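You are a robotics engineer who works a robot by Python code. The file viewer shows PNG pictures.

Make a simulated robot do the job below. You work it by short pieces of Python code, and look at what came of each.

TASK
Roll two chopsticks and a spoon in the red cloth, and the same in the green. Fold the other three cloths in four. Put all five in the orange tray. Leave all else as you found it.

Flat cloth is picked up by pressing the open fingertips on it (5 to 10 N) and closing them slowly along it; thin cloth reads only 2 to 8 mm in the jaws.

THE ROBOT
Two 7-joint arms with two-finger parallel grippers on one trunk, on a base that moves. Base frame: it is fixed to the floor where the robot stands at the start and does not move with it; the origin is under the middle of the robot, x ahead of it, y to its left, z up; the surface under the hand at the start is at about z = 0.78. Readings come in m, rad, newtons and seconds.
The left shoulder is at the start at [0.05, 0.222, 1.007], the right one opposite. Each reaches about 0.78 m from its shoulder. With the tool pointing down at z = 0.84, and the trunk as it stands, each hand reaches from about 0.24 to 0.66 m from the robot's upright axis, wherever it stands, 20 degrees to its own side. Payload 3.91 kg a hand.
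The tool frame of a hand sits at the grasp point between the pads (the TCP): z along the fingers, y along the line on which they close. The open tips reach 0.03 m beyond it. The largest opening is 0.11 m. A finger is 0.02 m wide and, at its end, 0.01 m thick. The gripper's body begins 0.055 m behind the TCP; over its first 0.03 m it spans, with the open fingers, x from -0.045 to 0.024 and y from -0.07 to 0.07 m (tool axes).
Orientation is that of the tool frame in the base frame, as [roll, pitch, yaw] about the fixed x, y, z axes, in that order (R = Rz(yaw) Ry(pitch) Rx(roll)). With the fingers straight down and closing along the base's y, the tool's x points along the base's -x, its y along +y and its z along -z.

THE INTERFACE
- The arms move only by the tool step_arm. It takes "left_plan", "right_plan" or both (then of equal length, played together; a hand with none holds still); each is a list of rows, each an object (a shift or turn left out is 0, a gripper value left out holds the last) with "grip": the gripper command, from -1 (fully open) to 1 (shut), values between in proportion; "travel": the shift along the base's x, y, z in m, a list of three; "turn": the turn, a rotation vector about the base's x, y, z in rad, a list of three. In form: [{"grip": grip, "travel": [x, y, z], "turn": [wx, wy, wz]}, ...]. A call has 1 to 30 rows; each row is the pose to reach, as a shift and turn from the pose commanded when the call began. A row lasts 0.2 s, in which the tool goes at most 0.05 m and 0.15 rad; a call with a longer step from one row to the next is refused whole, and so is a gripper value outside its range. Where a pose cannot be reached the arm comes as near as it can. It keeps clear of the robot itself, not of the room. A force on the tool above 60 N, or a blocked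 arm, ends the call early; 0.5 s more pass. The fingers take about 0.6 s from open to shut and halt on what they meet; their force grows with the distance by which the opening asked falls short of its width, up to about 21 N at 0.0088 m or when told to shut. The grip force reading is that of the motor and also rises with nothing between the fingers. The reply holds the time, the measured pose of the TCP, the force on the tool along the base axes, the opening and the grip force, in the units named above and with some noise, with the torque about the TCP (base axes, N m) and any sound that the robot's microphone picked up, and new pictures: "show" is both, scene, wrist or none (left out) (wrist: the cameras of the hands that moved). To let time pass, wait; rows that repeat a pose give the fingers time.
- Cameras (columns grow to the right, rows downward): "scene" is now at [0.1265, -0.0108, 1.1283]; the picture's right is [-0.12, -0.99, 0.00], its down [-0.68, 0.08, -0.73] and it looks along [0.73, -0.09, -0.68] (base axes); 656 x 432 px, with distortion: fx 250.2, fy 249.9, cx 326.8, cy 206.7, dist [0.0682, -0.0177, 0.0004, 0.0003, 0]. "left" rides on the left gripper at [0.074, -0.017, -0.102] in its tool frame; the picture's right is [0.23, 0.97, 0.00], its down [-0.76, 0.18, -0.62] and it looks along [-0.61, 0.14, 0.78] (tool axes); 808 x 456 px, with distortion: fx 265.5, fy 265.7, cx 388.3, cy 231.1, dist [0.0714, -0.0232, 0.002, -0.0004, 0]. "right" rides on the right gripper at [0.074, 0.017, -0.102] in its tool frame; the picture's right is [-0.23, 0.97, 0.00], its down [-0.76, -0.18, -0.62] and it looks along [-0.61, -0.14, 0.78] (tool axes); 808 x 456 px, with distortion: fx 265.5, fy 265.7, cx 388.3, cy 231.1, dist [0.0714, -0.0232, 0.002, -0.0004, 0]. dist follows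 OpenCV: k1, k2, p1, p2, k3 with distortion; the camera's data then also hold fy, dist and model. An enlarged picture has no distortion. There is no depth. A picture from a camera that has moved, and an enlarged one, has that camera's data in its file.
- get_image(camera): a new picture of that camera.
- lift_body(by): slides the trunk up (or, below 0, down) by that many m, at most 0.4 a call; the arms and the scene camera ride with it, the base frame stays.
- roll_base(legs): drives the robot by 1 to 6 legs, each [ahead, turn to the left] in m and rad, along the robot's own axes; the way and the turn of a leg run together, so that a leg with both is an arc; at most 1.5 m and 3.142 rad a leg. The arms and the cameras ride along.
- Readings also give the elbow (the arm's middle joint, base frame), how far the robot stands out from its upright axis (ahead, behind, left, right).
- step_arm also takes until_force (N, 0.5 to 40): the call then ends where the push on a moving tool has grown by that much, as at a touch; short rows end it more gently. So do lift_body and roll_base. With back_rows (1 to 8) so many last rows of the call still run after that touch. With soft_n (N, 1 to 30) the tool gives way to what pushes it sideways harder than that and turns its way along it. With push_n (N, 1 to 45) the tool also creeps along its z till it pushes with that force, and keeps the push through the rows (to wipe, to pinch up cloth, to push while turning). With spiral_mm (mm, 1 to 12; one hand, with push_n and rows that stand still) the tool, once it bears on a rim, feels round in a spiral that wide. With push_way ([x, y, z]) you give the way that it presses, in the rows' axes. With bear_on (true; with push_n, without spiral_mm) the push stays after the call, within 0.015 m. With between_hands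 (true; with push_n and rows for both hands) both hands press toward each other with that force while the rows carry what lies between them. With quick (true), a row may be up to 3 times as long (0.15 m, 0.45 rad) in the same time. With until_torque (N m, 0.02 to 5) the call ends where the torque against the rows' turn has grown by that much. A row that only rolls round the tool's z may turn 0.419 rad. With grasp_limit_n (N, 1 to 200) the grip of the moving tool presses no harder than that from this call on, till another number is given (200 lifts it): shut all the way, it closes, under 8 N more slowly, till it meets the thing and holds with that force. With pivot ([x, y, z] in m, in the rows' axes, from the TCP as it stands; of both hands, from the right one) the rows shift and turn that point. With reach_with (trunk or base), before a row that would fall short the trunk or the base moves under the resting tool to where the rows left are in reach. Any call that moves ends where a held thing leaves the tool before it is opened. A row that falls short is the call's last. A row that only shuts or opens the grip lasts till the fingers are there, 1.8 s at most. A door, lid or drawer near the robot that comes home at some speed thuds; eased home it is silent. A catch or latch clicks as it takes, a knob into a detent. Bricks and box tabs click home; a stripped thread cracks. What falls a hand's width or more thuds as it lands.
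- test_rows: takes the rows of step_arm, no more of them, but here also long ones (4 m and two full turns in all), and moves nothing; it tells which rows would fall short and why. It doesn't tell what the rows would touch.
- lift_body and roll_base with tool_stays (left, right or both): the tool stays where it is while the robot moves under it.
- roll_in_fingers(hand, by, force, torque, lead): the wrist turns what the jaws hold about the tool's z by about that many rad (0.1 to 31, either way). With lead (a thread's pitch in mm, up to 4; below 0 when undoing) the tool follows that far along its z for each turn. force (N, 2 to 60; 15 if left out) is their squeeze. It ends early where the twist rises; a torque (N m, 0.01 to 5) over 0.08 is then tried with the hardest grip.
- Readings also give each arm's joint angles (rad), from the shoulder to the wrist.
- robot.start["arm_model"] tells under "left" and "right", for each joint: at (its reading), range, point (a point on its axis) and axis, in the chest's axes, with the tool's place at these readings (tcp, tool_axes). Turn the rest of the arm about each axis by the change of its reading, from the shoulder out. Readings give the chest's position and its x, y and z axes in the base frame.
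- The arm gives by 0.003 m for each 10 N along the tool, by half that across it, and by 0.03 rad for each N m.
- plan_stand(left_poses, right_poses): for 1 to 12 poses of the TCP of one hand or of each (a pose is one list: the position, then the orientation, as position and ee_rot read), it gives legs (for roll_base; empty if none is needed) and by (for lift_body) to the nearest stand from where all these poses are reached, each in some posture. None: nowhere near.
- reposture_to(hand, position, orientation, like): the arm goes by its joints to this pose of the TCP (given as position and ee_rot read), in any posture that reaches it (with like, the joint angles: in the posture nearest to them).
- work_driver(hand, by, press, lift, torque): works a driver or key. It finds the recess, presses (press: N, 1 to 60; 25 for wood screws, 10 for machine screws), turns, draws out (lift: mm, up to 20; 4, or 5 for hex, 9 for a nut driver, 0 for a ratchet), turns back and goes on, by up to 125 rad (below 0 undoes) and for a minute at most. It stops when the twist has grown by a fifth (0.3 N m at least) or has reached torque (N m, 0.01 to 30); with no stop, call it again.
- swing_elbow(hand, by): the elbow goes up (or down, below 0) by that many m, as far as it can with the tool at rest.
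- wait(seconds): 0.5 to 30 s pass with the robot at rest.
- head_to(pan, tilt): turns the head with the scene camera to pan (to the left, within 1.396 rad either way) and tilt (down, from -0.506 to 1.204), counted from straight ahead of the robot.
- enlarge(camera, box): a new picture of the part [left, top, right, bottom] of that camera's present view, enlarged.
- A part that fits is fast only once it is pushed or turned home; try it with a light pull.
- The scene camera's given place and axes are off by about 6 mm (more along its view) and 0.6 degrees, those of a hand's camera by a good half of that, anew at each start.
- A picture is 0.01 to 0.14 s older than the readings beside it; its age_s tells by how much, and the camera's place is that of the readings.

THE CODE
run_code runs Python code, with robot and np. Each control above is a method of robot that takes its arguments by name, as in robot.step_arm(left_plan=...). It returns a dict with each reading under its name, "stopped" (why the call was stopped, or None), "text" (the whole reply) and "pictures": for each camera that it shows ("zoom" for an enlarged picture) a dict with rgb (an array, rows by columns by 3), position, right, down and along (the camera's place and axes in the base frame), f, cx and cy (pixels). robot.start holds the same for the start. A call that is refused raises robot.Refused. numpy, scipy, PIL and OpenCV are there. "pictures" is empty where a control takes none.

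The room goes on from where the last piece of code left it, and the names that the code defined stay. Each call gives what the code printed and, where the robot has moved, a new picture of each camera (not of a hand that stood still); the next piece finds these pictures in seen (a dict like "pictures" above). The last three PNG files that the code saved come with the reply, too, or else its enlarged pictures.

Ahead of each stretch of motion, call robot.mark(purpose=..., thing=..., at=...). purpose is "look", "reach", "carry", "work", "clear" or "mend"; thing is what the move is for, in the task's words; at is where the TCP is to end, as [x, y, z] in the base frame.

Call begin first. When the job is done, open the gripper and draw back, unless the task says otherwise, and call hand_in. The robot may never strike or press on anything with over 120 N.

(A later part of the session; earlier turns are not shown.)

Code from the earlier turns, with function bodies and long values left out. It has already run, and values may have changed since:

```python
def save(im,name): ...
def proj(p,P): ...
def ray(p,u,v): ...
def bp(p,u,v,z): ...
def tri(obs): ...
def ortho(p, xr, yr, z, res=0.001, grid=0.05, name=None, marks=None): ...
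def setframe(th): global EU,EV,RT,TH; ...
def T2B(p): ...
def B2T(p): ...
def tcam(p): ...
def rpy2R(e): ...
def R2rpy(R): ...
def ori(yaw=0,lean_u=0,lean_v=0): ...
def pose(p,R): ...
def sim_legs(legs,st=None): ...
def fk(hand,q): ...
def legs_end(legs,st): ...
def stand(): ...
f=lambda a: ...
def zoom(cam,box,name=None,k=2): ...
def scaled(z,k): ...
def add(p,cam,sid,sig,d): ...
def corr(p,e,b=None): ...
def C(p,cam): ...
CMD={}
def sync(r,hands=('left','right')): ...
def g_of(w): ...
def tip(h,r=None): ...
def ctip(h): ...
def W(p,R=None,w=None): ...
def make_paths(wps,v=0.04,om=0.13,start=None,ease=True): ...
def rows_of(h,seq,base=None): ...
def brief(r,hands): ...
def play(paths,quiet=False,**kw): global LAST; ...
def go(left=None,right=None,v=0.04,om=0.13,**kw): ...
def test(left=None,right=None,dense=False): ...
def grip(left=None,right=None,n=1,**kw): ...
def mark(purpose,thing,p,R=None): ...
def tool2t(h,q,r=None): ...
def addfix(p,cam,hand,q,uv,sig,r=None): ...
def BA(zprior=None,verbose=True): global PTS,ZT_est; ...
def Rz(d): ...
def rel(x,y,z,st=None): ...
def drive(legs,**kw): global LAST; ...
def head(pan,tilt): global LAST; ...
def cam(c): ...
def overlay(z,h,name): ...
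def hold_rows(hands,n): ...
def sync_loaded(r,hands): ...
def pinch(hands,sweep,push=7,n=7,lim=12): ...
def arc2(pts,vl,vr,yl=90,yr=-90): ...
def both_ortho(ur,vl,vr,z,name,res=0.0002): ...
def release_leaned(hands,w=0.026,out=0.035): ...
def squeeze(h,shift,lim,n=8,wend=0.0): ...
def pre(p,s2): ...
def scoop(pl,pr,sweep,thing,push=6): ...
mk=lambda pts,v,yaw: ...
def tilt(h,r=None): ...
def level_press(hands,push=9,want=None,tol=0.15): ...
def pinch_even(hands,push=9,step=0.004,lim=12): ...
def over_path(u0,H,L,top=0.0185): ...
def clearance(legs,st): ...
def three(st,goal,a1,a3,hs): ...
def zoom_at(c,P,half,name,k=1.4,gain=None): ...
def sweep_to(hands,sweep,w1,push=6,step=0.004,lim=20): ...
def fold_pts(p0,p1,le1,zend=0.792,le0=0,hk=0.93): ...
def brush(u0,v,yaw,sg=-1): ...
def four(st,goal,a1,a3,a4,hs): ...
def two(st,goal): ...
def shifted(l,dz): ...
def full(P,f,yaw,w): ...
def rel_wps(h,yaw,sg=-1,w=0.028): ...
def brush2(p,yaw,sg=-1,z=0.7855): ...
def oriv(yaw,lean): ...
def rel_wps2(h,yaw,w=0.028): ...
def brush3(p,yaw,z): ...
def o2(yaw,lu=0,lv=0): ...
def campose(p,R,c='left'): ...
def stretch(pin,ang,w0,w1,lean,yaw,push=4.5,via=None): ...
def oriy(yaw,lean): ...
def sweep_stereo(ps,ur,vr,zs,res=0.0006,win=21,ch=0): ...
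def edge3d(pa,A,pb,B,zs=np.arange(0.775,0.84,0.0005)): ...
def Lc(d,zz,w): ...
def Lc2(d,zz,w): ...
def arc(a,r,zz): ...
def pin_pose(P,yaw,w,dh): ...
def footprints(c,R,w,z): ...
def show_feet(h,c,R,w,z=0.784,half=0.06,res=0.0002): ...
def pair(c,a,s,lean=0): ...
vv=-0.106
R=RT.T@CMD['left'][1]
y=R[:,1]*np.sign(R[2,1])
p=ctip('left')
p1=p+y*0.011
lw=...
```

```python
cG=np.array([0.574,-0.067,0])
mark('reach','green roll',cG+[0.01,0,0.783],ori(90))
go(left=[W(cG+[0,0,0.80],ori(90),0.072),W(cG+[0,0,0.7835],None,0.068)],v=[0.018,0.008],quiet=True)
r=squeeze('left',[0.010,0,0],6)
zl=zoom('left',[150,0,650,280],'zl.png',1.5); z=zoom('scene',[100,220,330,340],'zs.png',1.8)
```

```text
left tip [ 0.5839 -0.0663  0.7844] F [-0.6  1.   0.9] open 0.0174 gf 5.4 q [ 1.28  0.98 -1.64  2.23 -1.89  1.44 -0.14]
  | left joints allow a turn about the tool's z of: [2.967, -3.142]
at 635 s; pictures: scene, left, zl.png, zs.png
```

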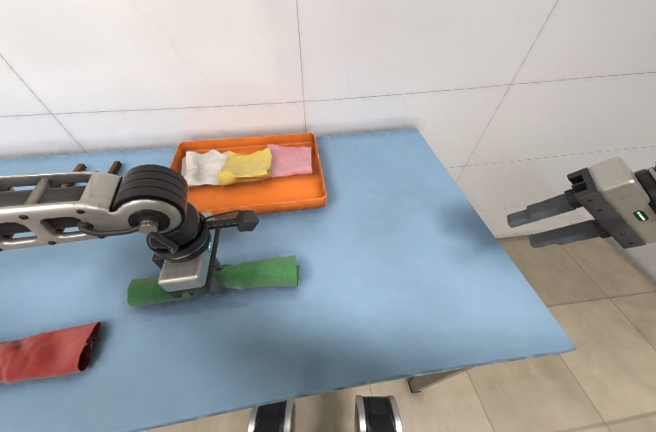

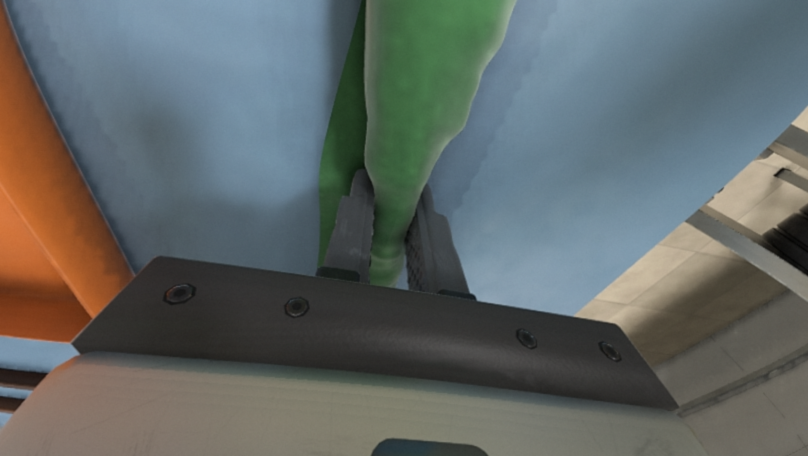

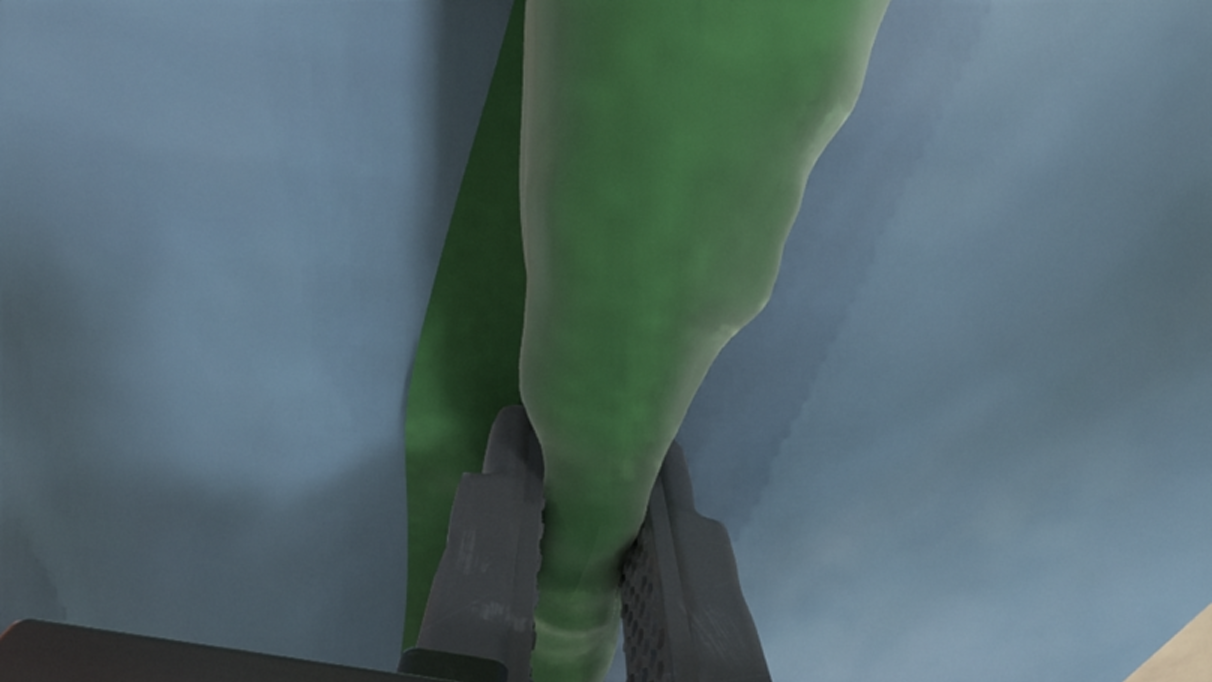

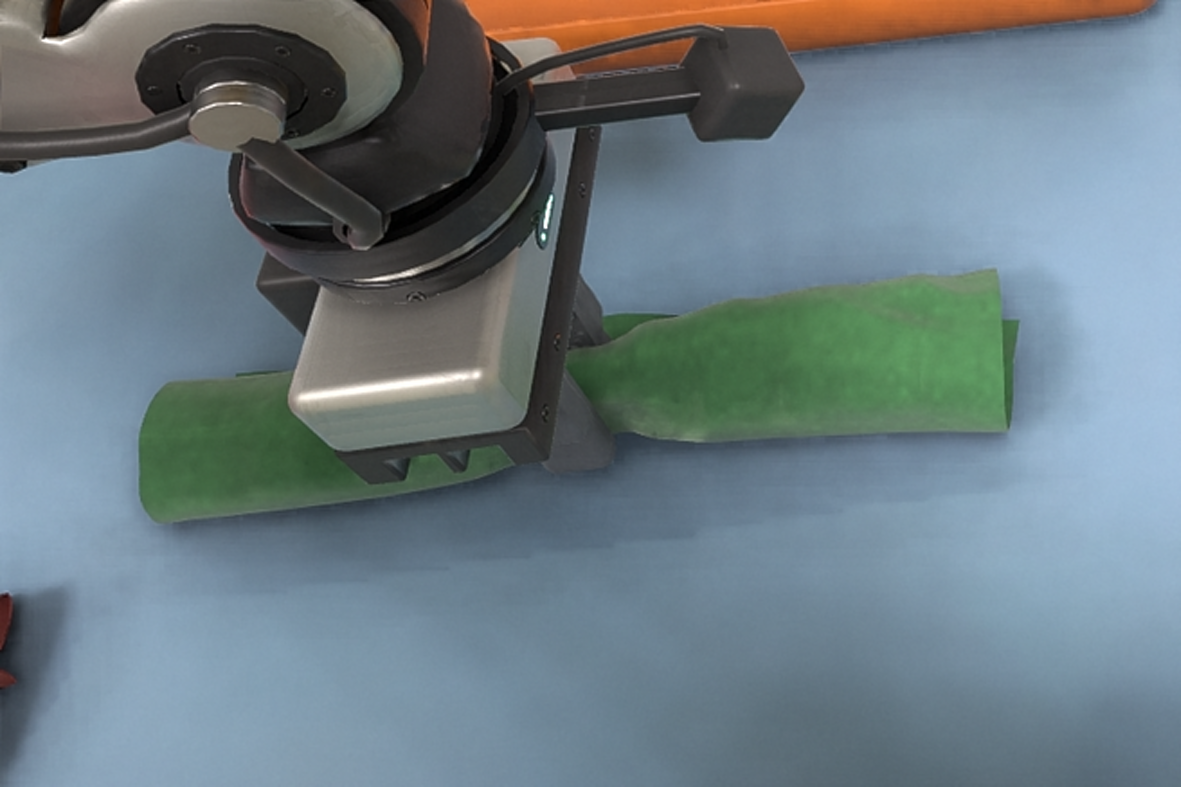

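```python
t=ctip('left')
lw=[W(t+[0,0,0.02]),W(t+[0.015,-0.003,0.07]),W([0.68,-0.085,0.885],ori(90,3))]
mark('carry','green roll',[0.812,-0.104,0.79],ori(90))
if test(left=lw):
    r=go(left=lw,v=[0.008,0.016,0.022])
    zl=zoom('left',[150,0,650,280],'zl.png',1.5); z=zoom('scene',[110,130,350,290],'zs.png',1.8)
```

```text
every row is in reach
left tip [ 0.6805 -0.084   0.8856] F [-3.3  0.1 -0.2] open 0.0171 gf 5.2 q [ 1.51  0.85 -1.49  1.95 -1.64  1.6  -0.33]
  | left joints allow a turn about the tool's z of: [2.618, -3.316]
at 639 s; pictures: scene, left, zl.png, zs.png
```

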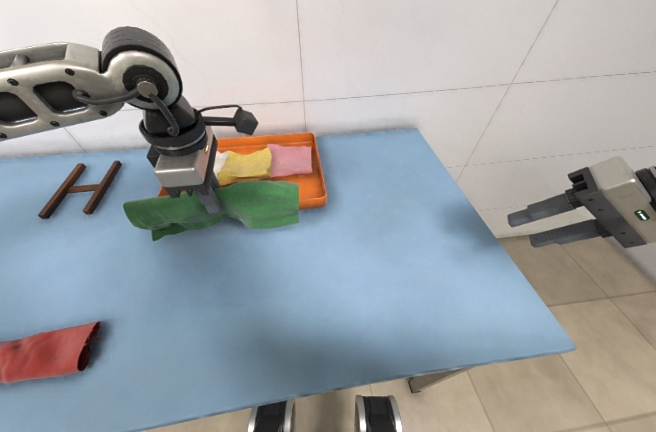

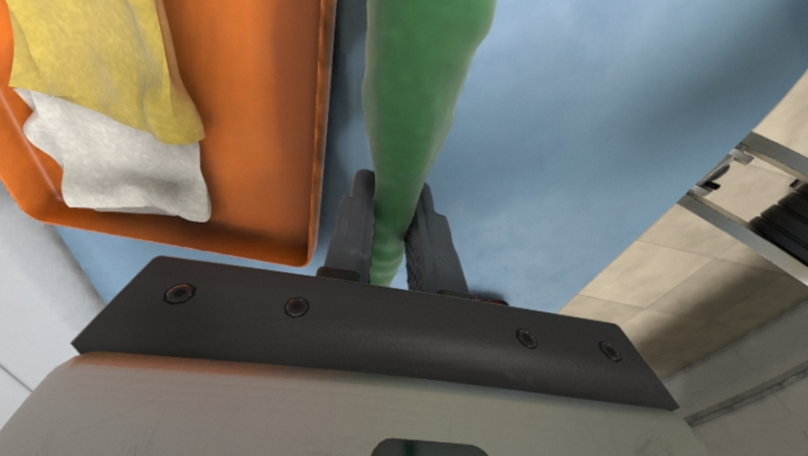

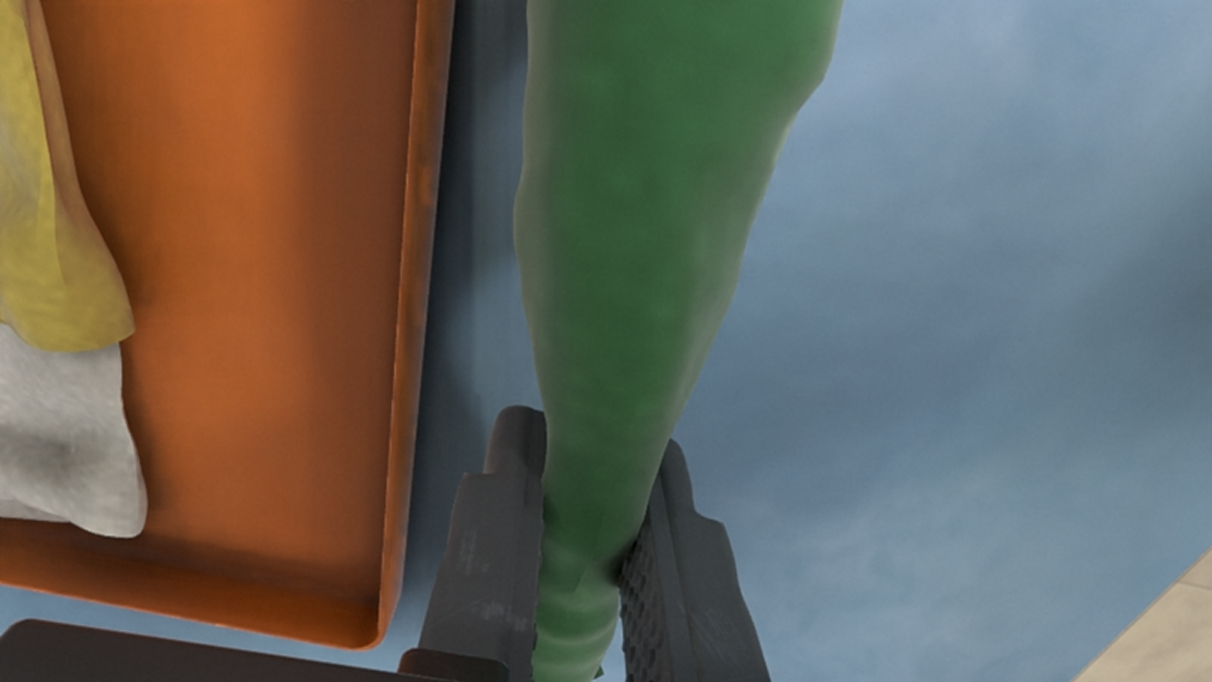

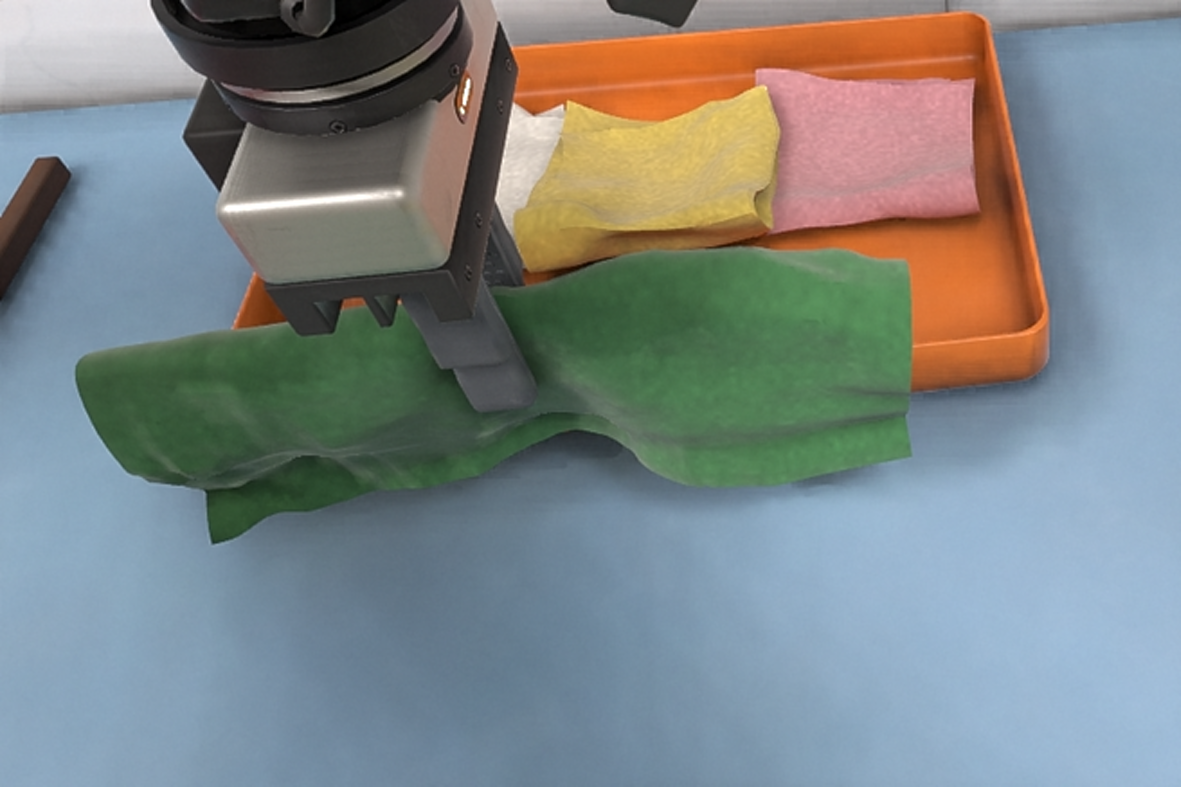

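```python
Zs=C(z,'scene')
for px in [(77,370),(910,300),(213,543),(911,456),(700,486)]:
    d=ray(Zs,*px); print(px,np.round(Zs['position']+d*(0.675-Zs['position'][0])/d[0],3))
vg=-0.104
lw=[W([0.79,-0.10,0.885],ori(90,5)),W([0.848,vg,0.865],ori(90,5)),W([0.853,vg,0.842],ori(90,5)),W([0.828,vg,0.826],ori(90,3)),W([0.808,vg,0.805],ori(90,0)),W([0.804,vg,0.79],ori(90,-5))]
if test(left=lw):
    r=go(left=lw,v=[0.026,0.018,0.009,0.01,0.009,0.006])
    zl=zoom('left',[150,0,650,280],'zl.png',1.5); z=zoom('scene',[140,110,350,240],'zs.png',1.8)
```

```text
(77, 370) [0.675 0.047 0.91 ]
(910, 300) [ 0.675 -0.224  0.903]
(213, 543) [0.675 0.053 0.81 ]
(911, 456) [ 0.675 -0.217  0.814]
(700, 486) [ 0.675 -0.132  0.81 ]
every row is in reach
left tip [ 0.8042 -0.1034  0.7909] F [-0.6  0.6  2.5] open 0.0171 gf 4.6 q [ 1.36  0.46 -1.52  1.07 -1.66  1.51 -0.81]
  | left joints allow a turn about the tool's z of: [2.094, -3.84]
at 644 s; pictures: scene, left, zl.png, zs.png
```

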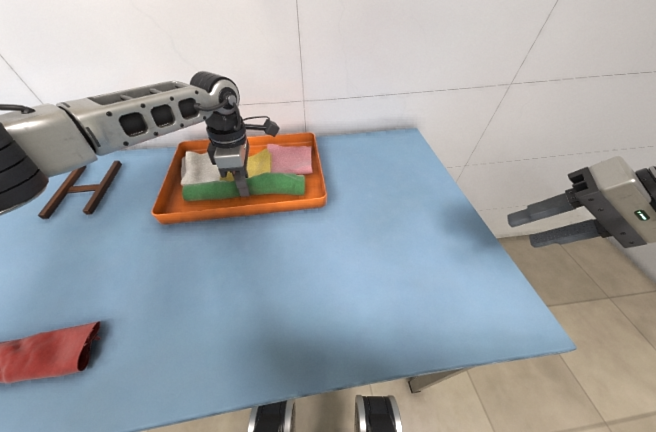

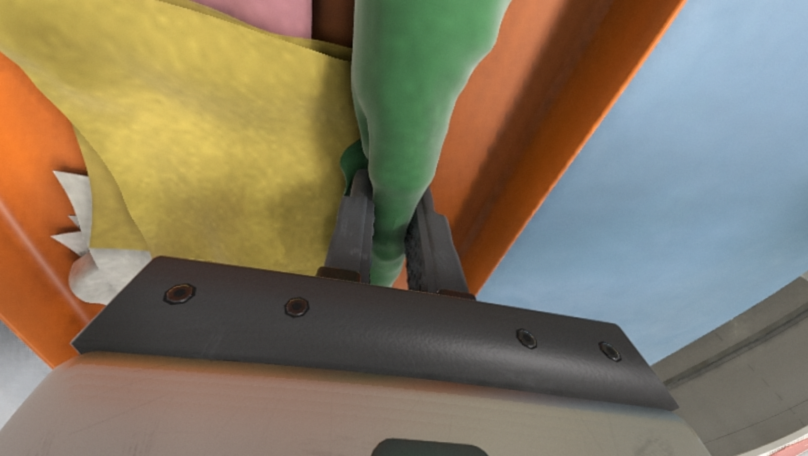

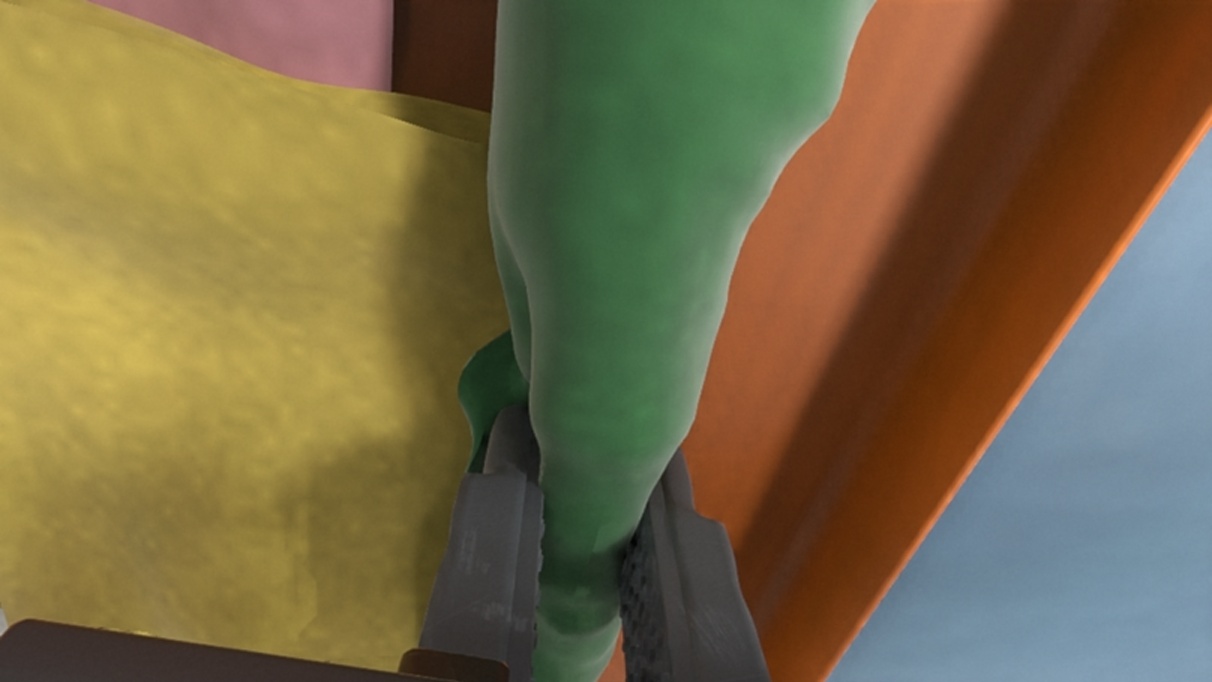

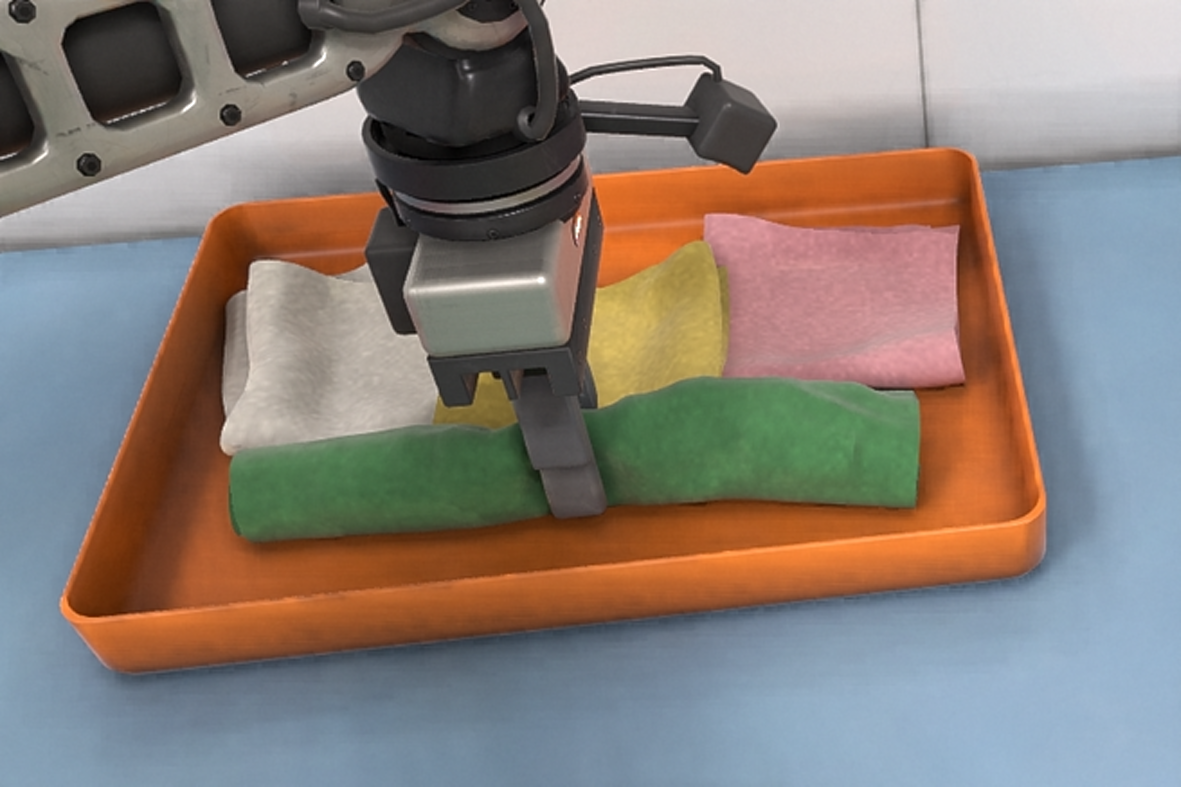

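```python
lw=[W([0.819,vg,0.789],ori(90,-10))]
mark('carry','green roll',lw[-1][0],lw[-1][1])
if test(left=lw+[W([0.828,vg,0.80],ori(90,-10))]):
    r=go(left=lw,v=0.005)
    lw=[W([0.824,vg,0.793],ori(90,-10),0.028),W([0.831,vg,0.805],ori(90,-9),0.045)]
    mark('clear','green roll',[0.825,vg,0.86],ori(90))
    r=go(left=lw,v=0.004,grasp_limit_n=200)
    zl=zoom('left',[150,0,650,280],'zl.png',1.5); z=zoom('scene',[140,110,350,240],'zs.png',1.8)
```

```text
every row is in reach
left tip [ 0.8184 -0.1032  0.7903] F [-2.8  1.3  4. ] open 0.0171 gf 4.8 q [ 1.37  0.33 -1.51  0.78 -1.6   1.58 -0.98]
  | left joints allow a turn about the tool's z of: [1.92, -4.014]
left tip [ 0.8309 -0.1029  0.805 ] F [-0.2  0.8  0.3] open 0.0434 gf 0.1 q [ 1.4   0.3  -1.51  0.71 -1.6   1.6  -1.02]
  | left joints allow a turn about the tool's z of: [1.92, -4.014]
at 647 s; pictures: scene, left, zl.png, zs.png
```

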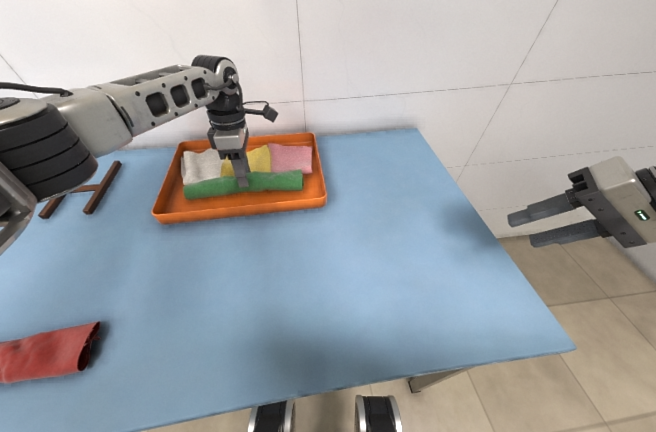

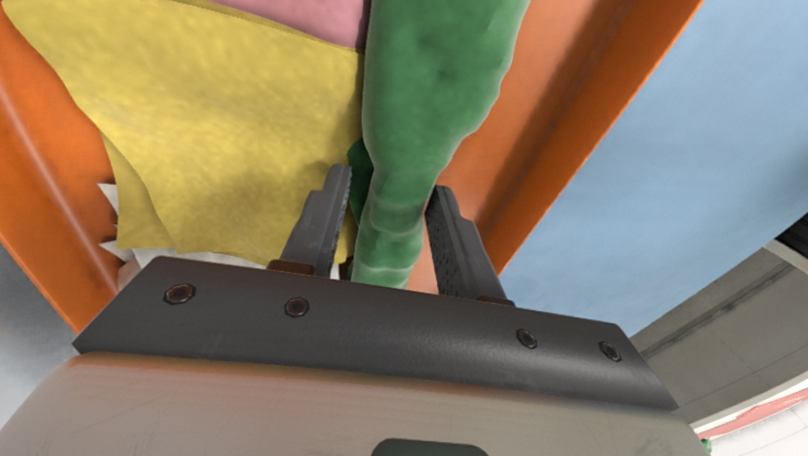

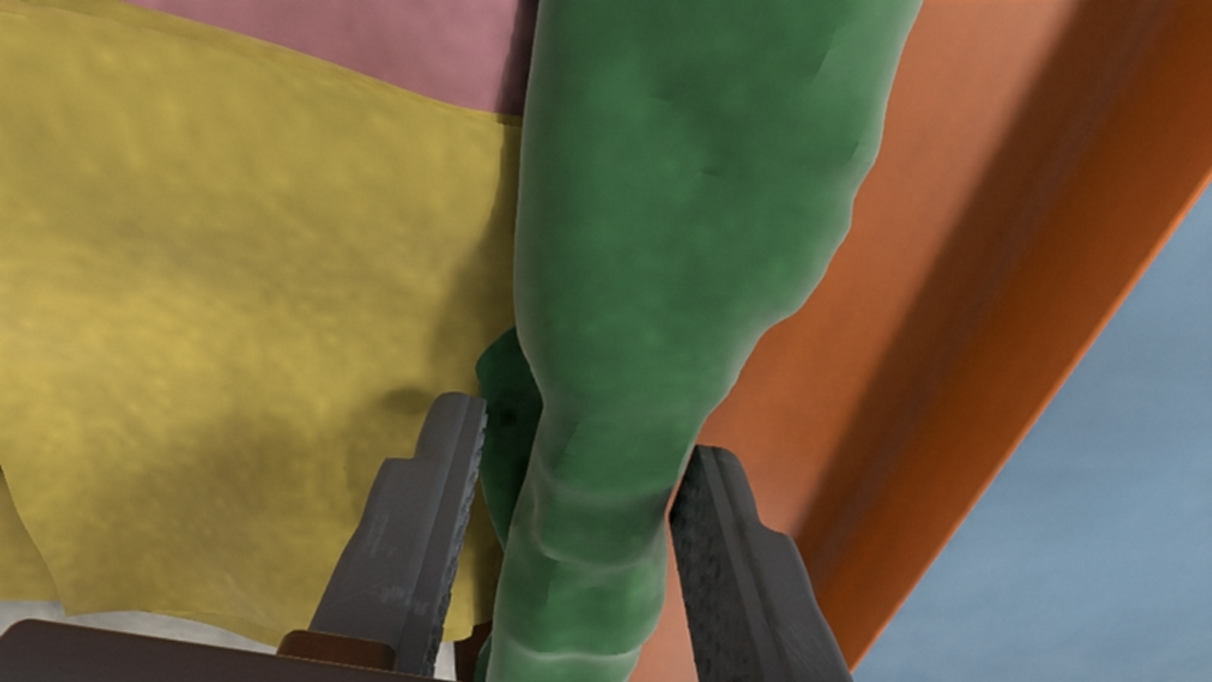

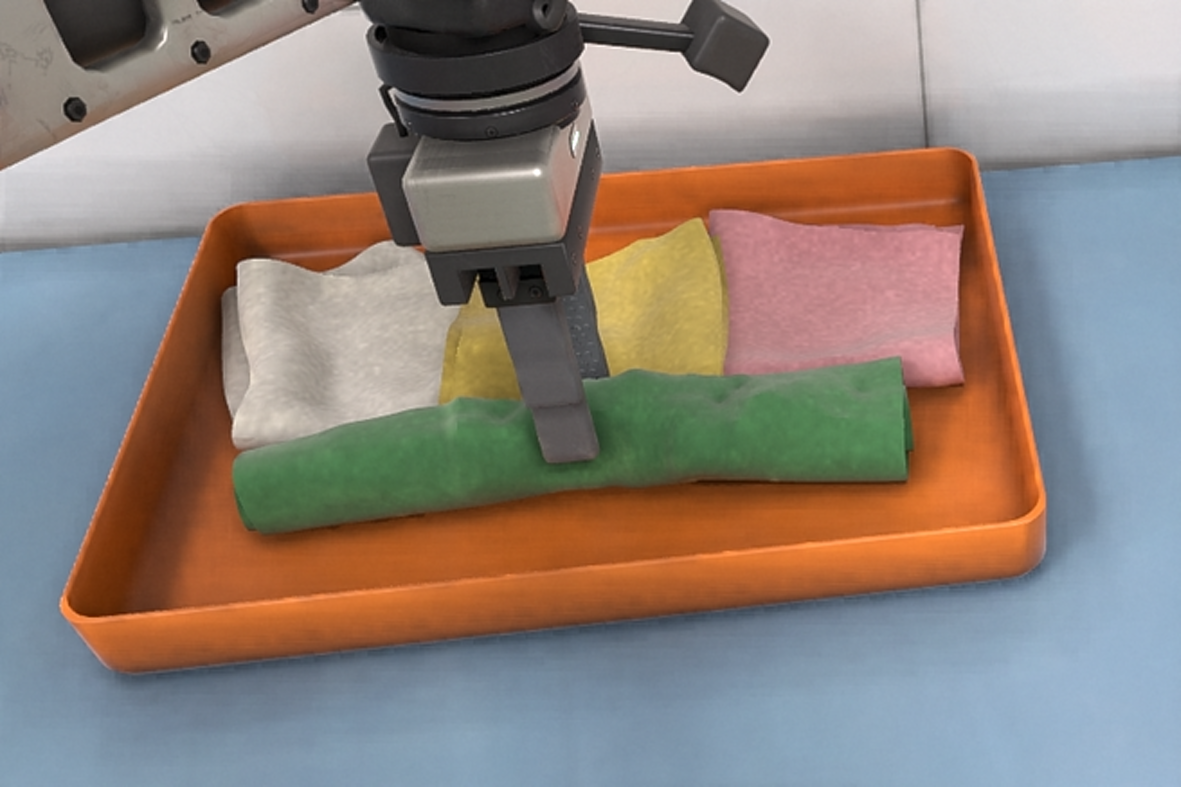

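```python
t=ctip('left')
lw=[W(t+[0.002,0,0.03],ori(90,-6),0.05),W([0.80,-0.08,0.875],ori(90,0),0.06),W([0.65,0.11,0.88],ori(90,0),0.08),W([0.53,0.225,0.86],ori(90,0)),W([0.515,0.24,0.842])]
mark('reach','red roll',[0.515,0.24,0.784],ori(90))
if test(left=lw):
    r=go(left=lw,v=[0.012,0.028,0.045,0.04,0.015])
    zl=zoom('left',[150,0,650,280],'zl.png',1.5); z=zoom('scene',[140,110,350,240],'zs.png',1.8)
    ortho(cam('left'),(0.44,0.60),(0.12,0.42),0.793,0.0003,0.01,'o.png');
```

```text
every row is in reach
left tip [0.5153 0.241  0.8423] F [-1.   1.1  1.3] open 0.0804 gf 0.1 q [ 1.44  2.07 -1.65  2.17 -1.63  1.37 -1.31]
  | left joints allow a turn about the tool's z of: [1.571, -4.189]
at 651 s; pictures: scene, left, zl.png, zs.png, o.png
```

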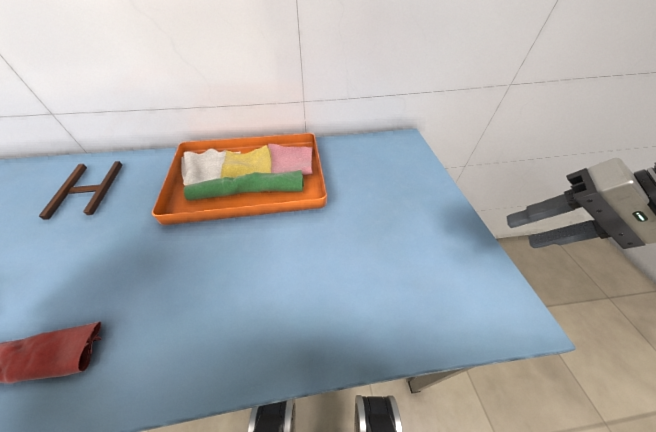

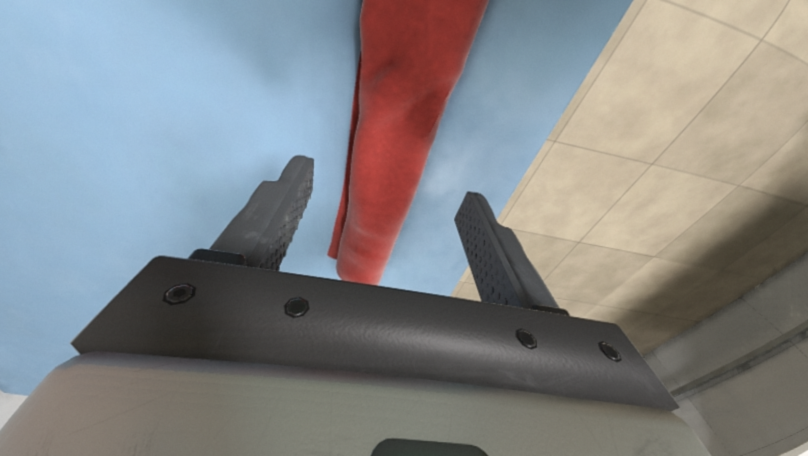

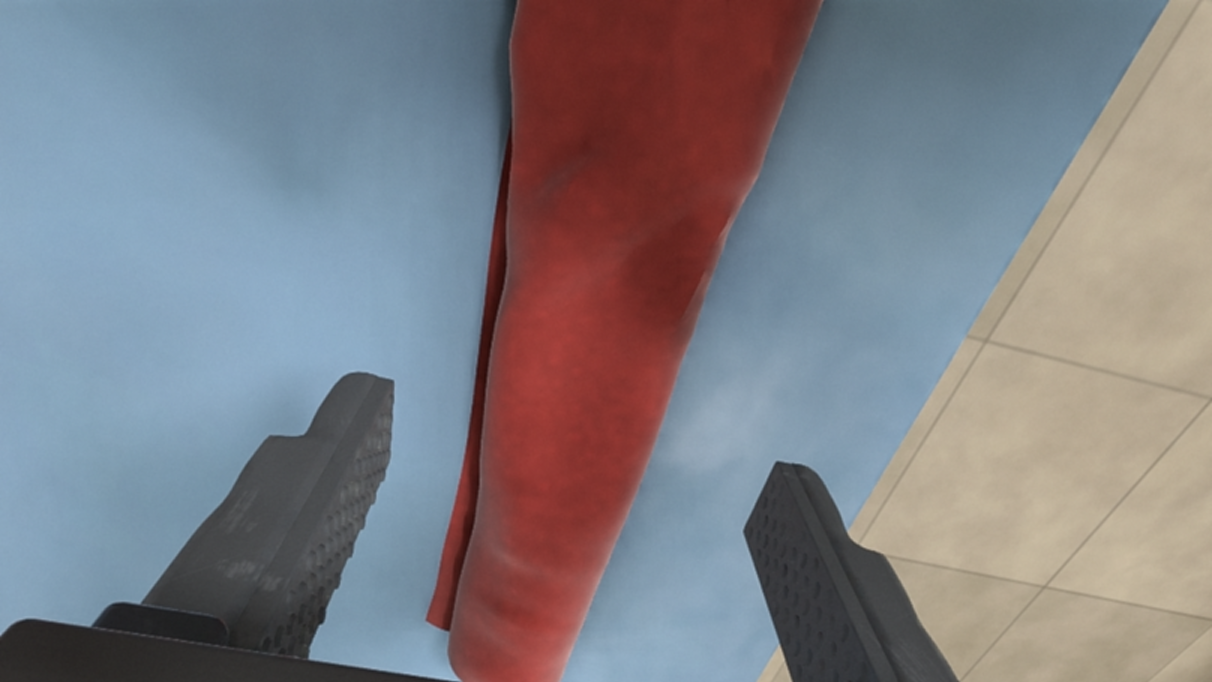

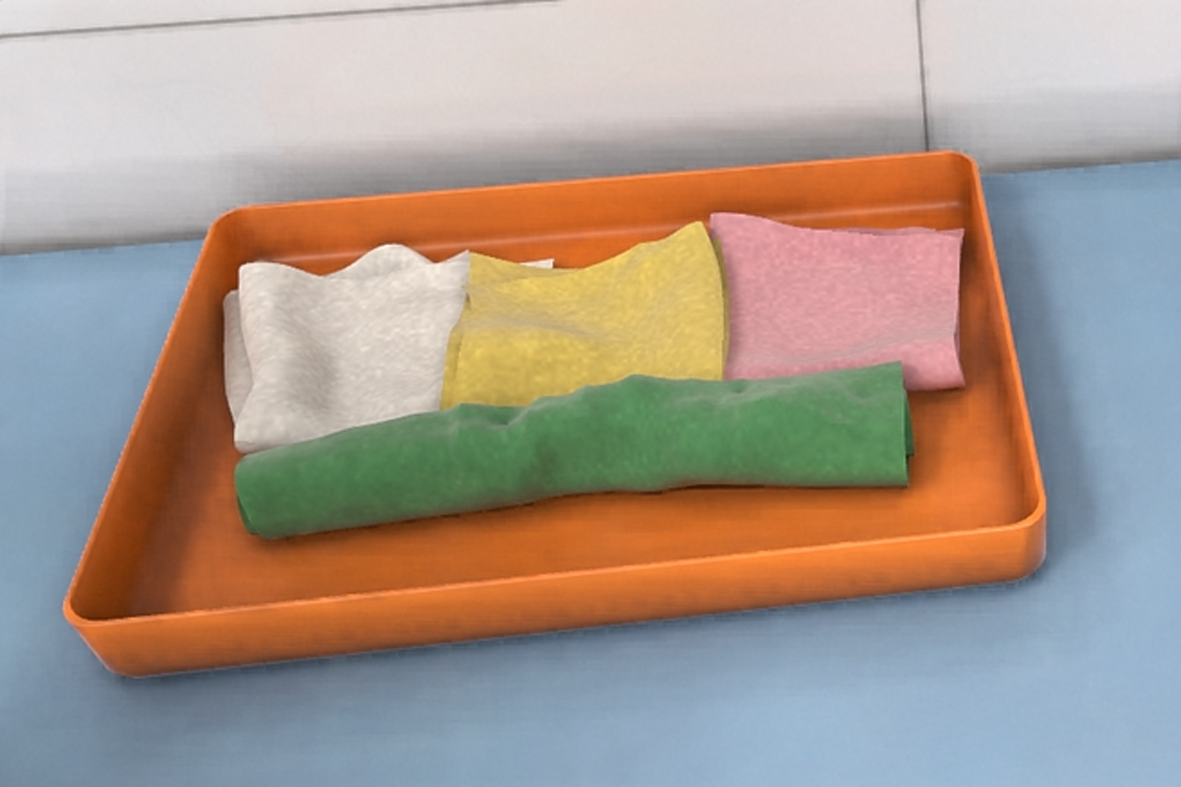

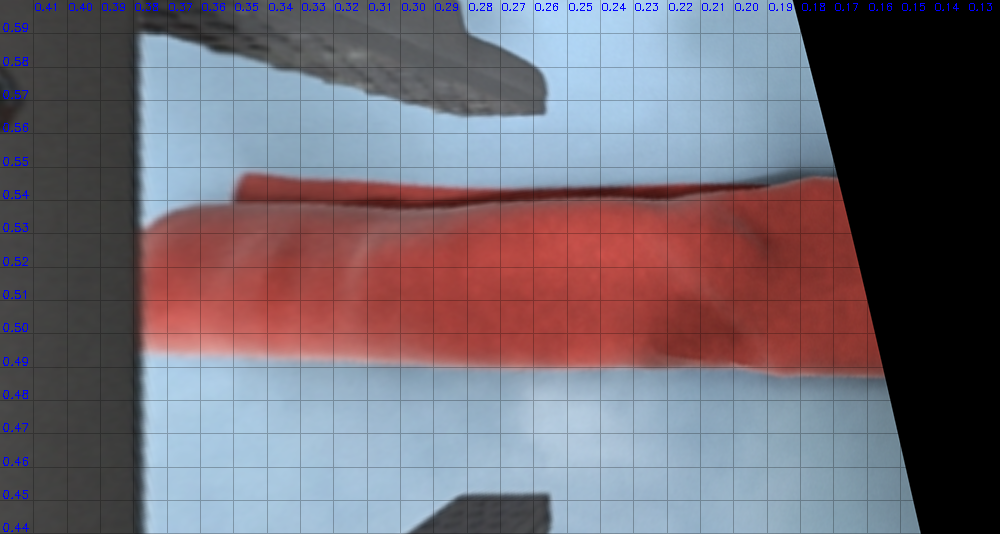

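```python
Zs=C(z,'scene'); ortho(Zs,(0.70,1.02),(-0.31,0.11),0.795,0.0004,0.02,'o.png')
cR_=np.array([0.514,0.231,0])
mark('reach','red roll',cR_+[0.01,0,0.783],ori(90))
go(left=[W(cR_+[0,0,0.80],ori(90),0.072),W(cR_+[0,0,0.783],None,0.068)],v=[0.018,0.008],quiet=True)
r=squeeze('left',[0.010,0,0],6)
zl=zoom('left',[150,0,650,280],'zl.png',1.5); z=zoom('scene',[0,290,150,400],'zs.png',1.6)
```

```text
left tip [0.5239 0.2318 0.7836] F [-1.1 -1.4  2.4] open 0.0179 gf 4.0 q [ 1.39  1.96 -1.83  2.12 -1.74  1.18 -1.24]
  | left joints allow a turn about the tool's z of: [1.745, -4.189]
at 658 s; pictures: scene, left, o.png, zl.png, zs.png
```

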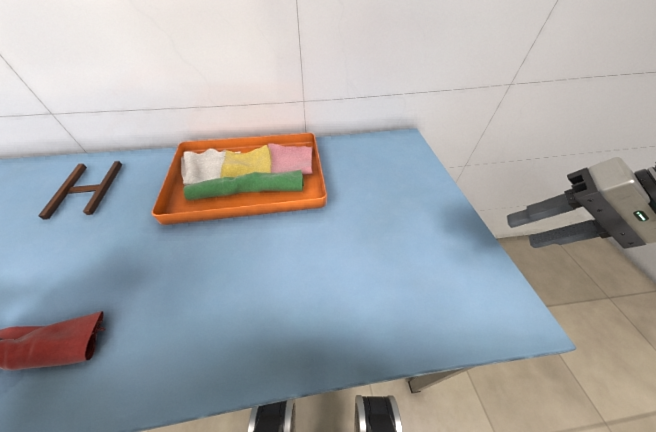

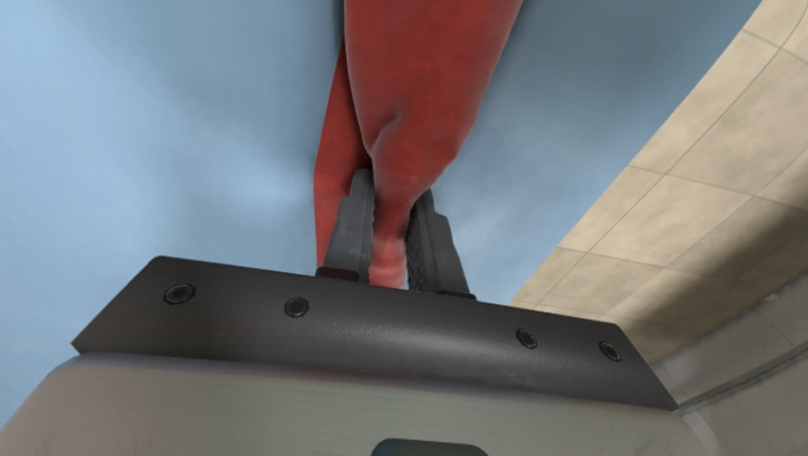

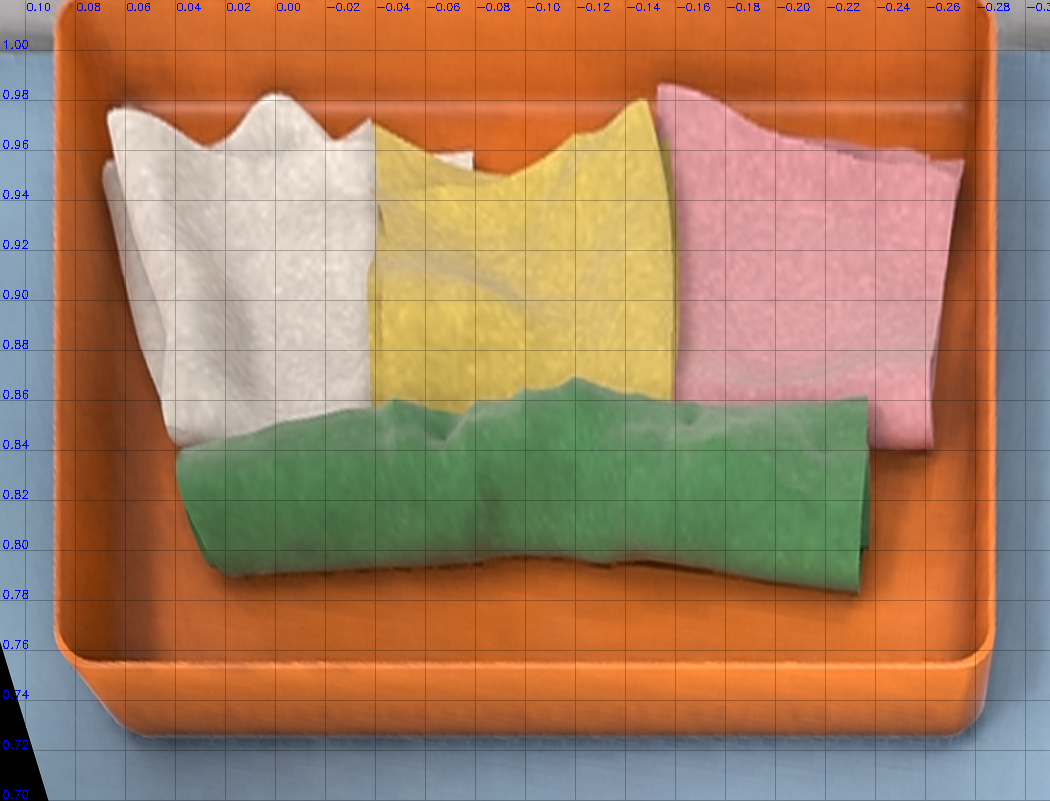

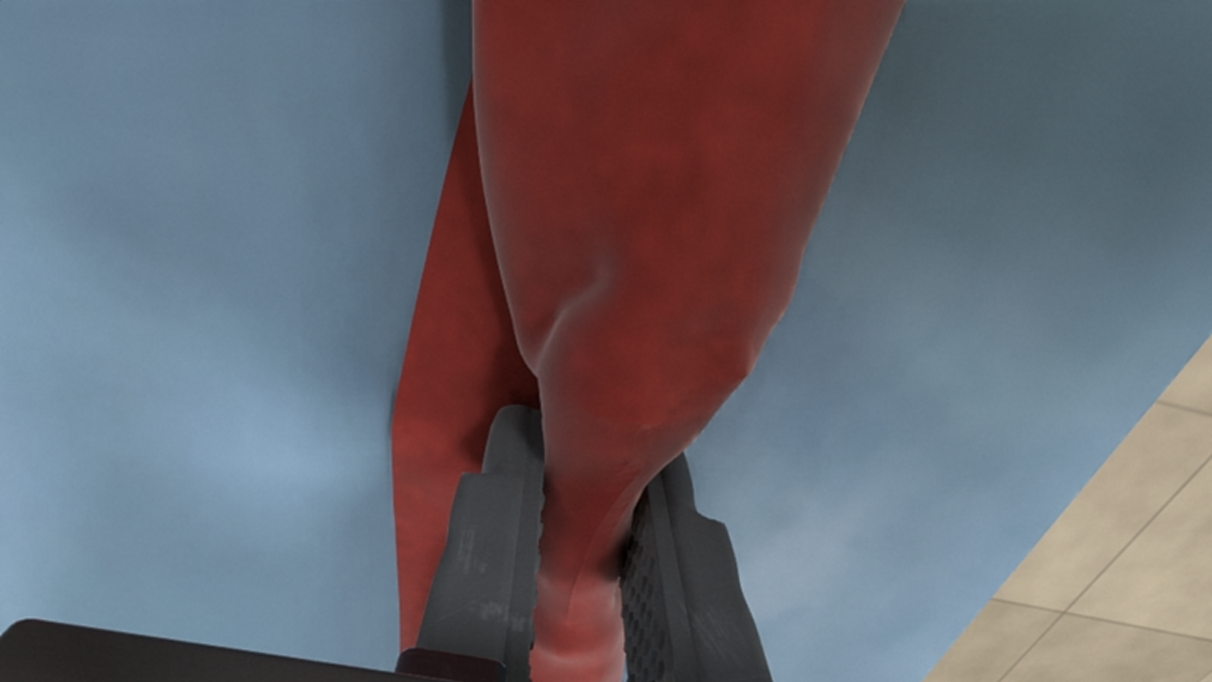

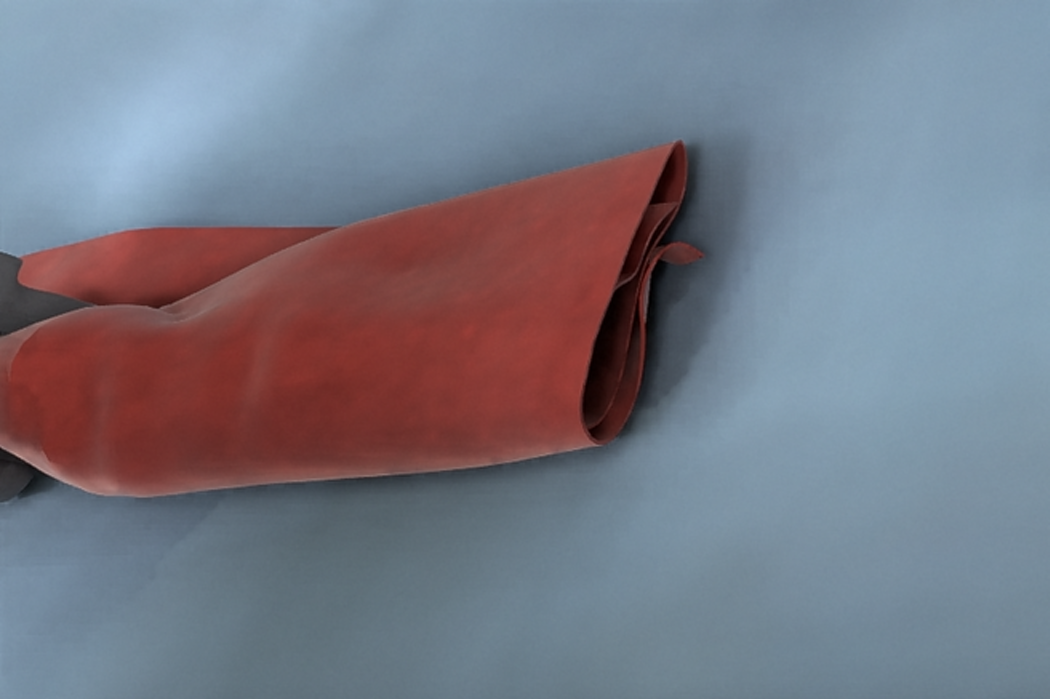

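```python
t=ctip('left')
lw=[W(t+[0,0,0.02]),W(t+[0.015,-0.01,0.075]),W([0.60,0.12,0.89],ori(90,2)),W([0.69,-0.04,0.895],ori(90,2)),W([0.735,-0.095,0.893],ori(90,2))]
mark('carry','red roll',[0.772,-0.11,0.79],ori(90))
if test(left=lw):
    r=go(left=lw,v=[0.008,0.016,0.028,0.03,0.018])
    zl=zoom('left',[150,0,650,280],'zl.png',1.5); z=zoom('scene',[130,110,360,260],'zs.png',1.8)
    Zs=C(z,'scene')
```

```text
every row is in reach
left tip [ 0.7348 -0.0937  0.8934] F [-1.6  1.2  1.1] open 0.0162 gf 5.7 q [ 1.53  0.73 -1.49  1.68 -1.62  1.61 -0.47]
  | left joints allow a turn about the tool's z of: [2.443, -3.491]
at 663 s; pictures: scene, left, zl.png, zs.png
```

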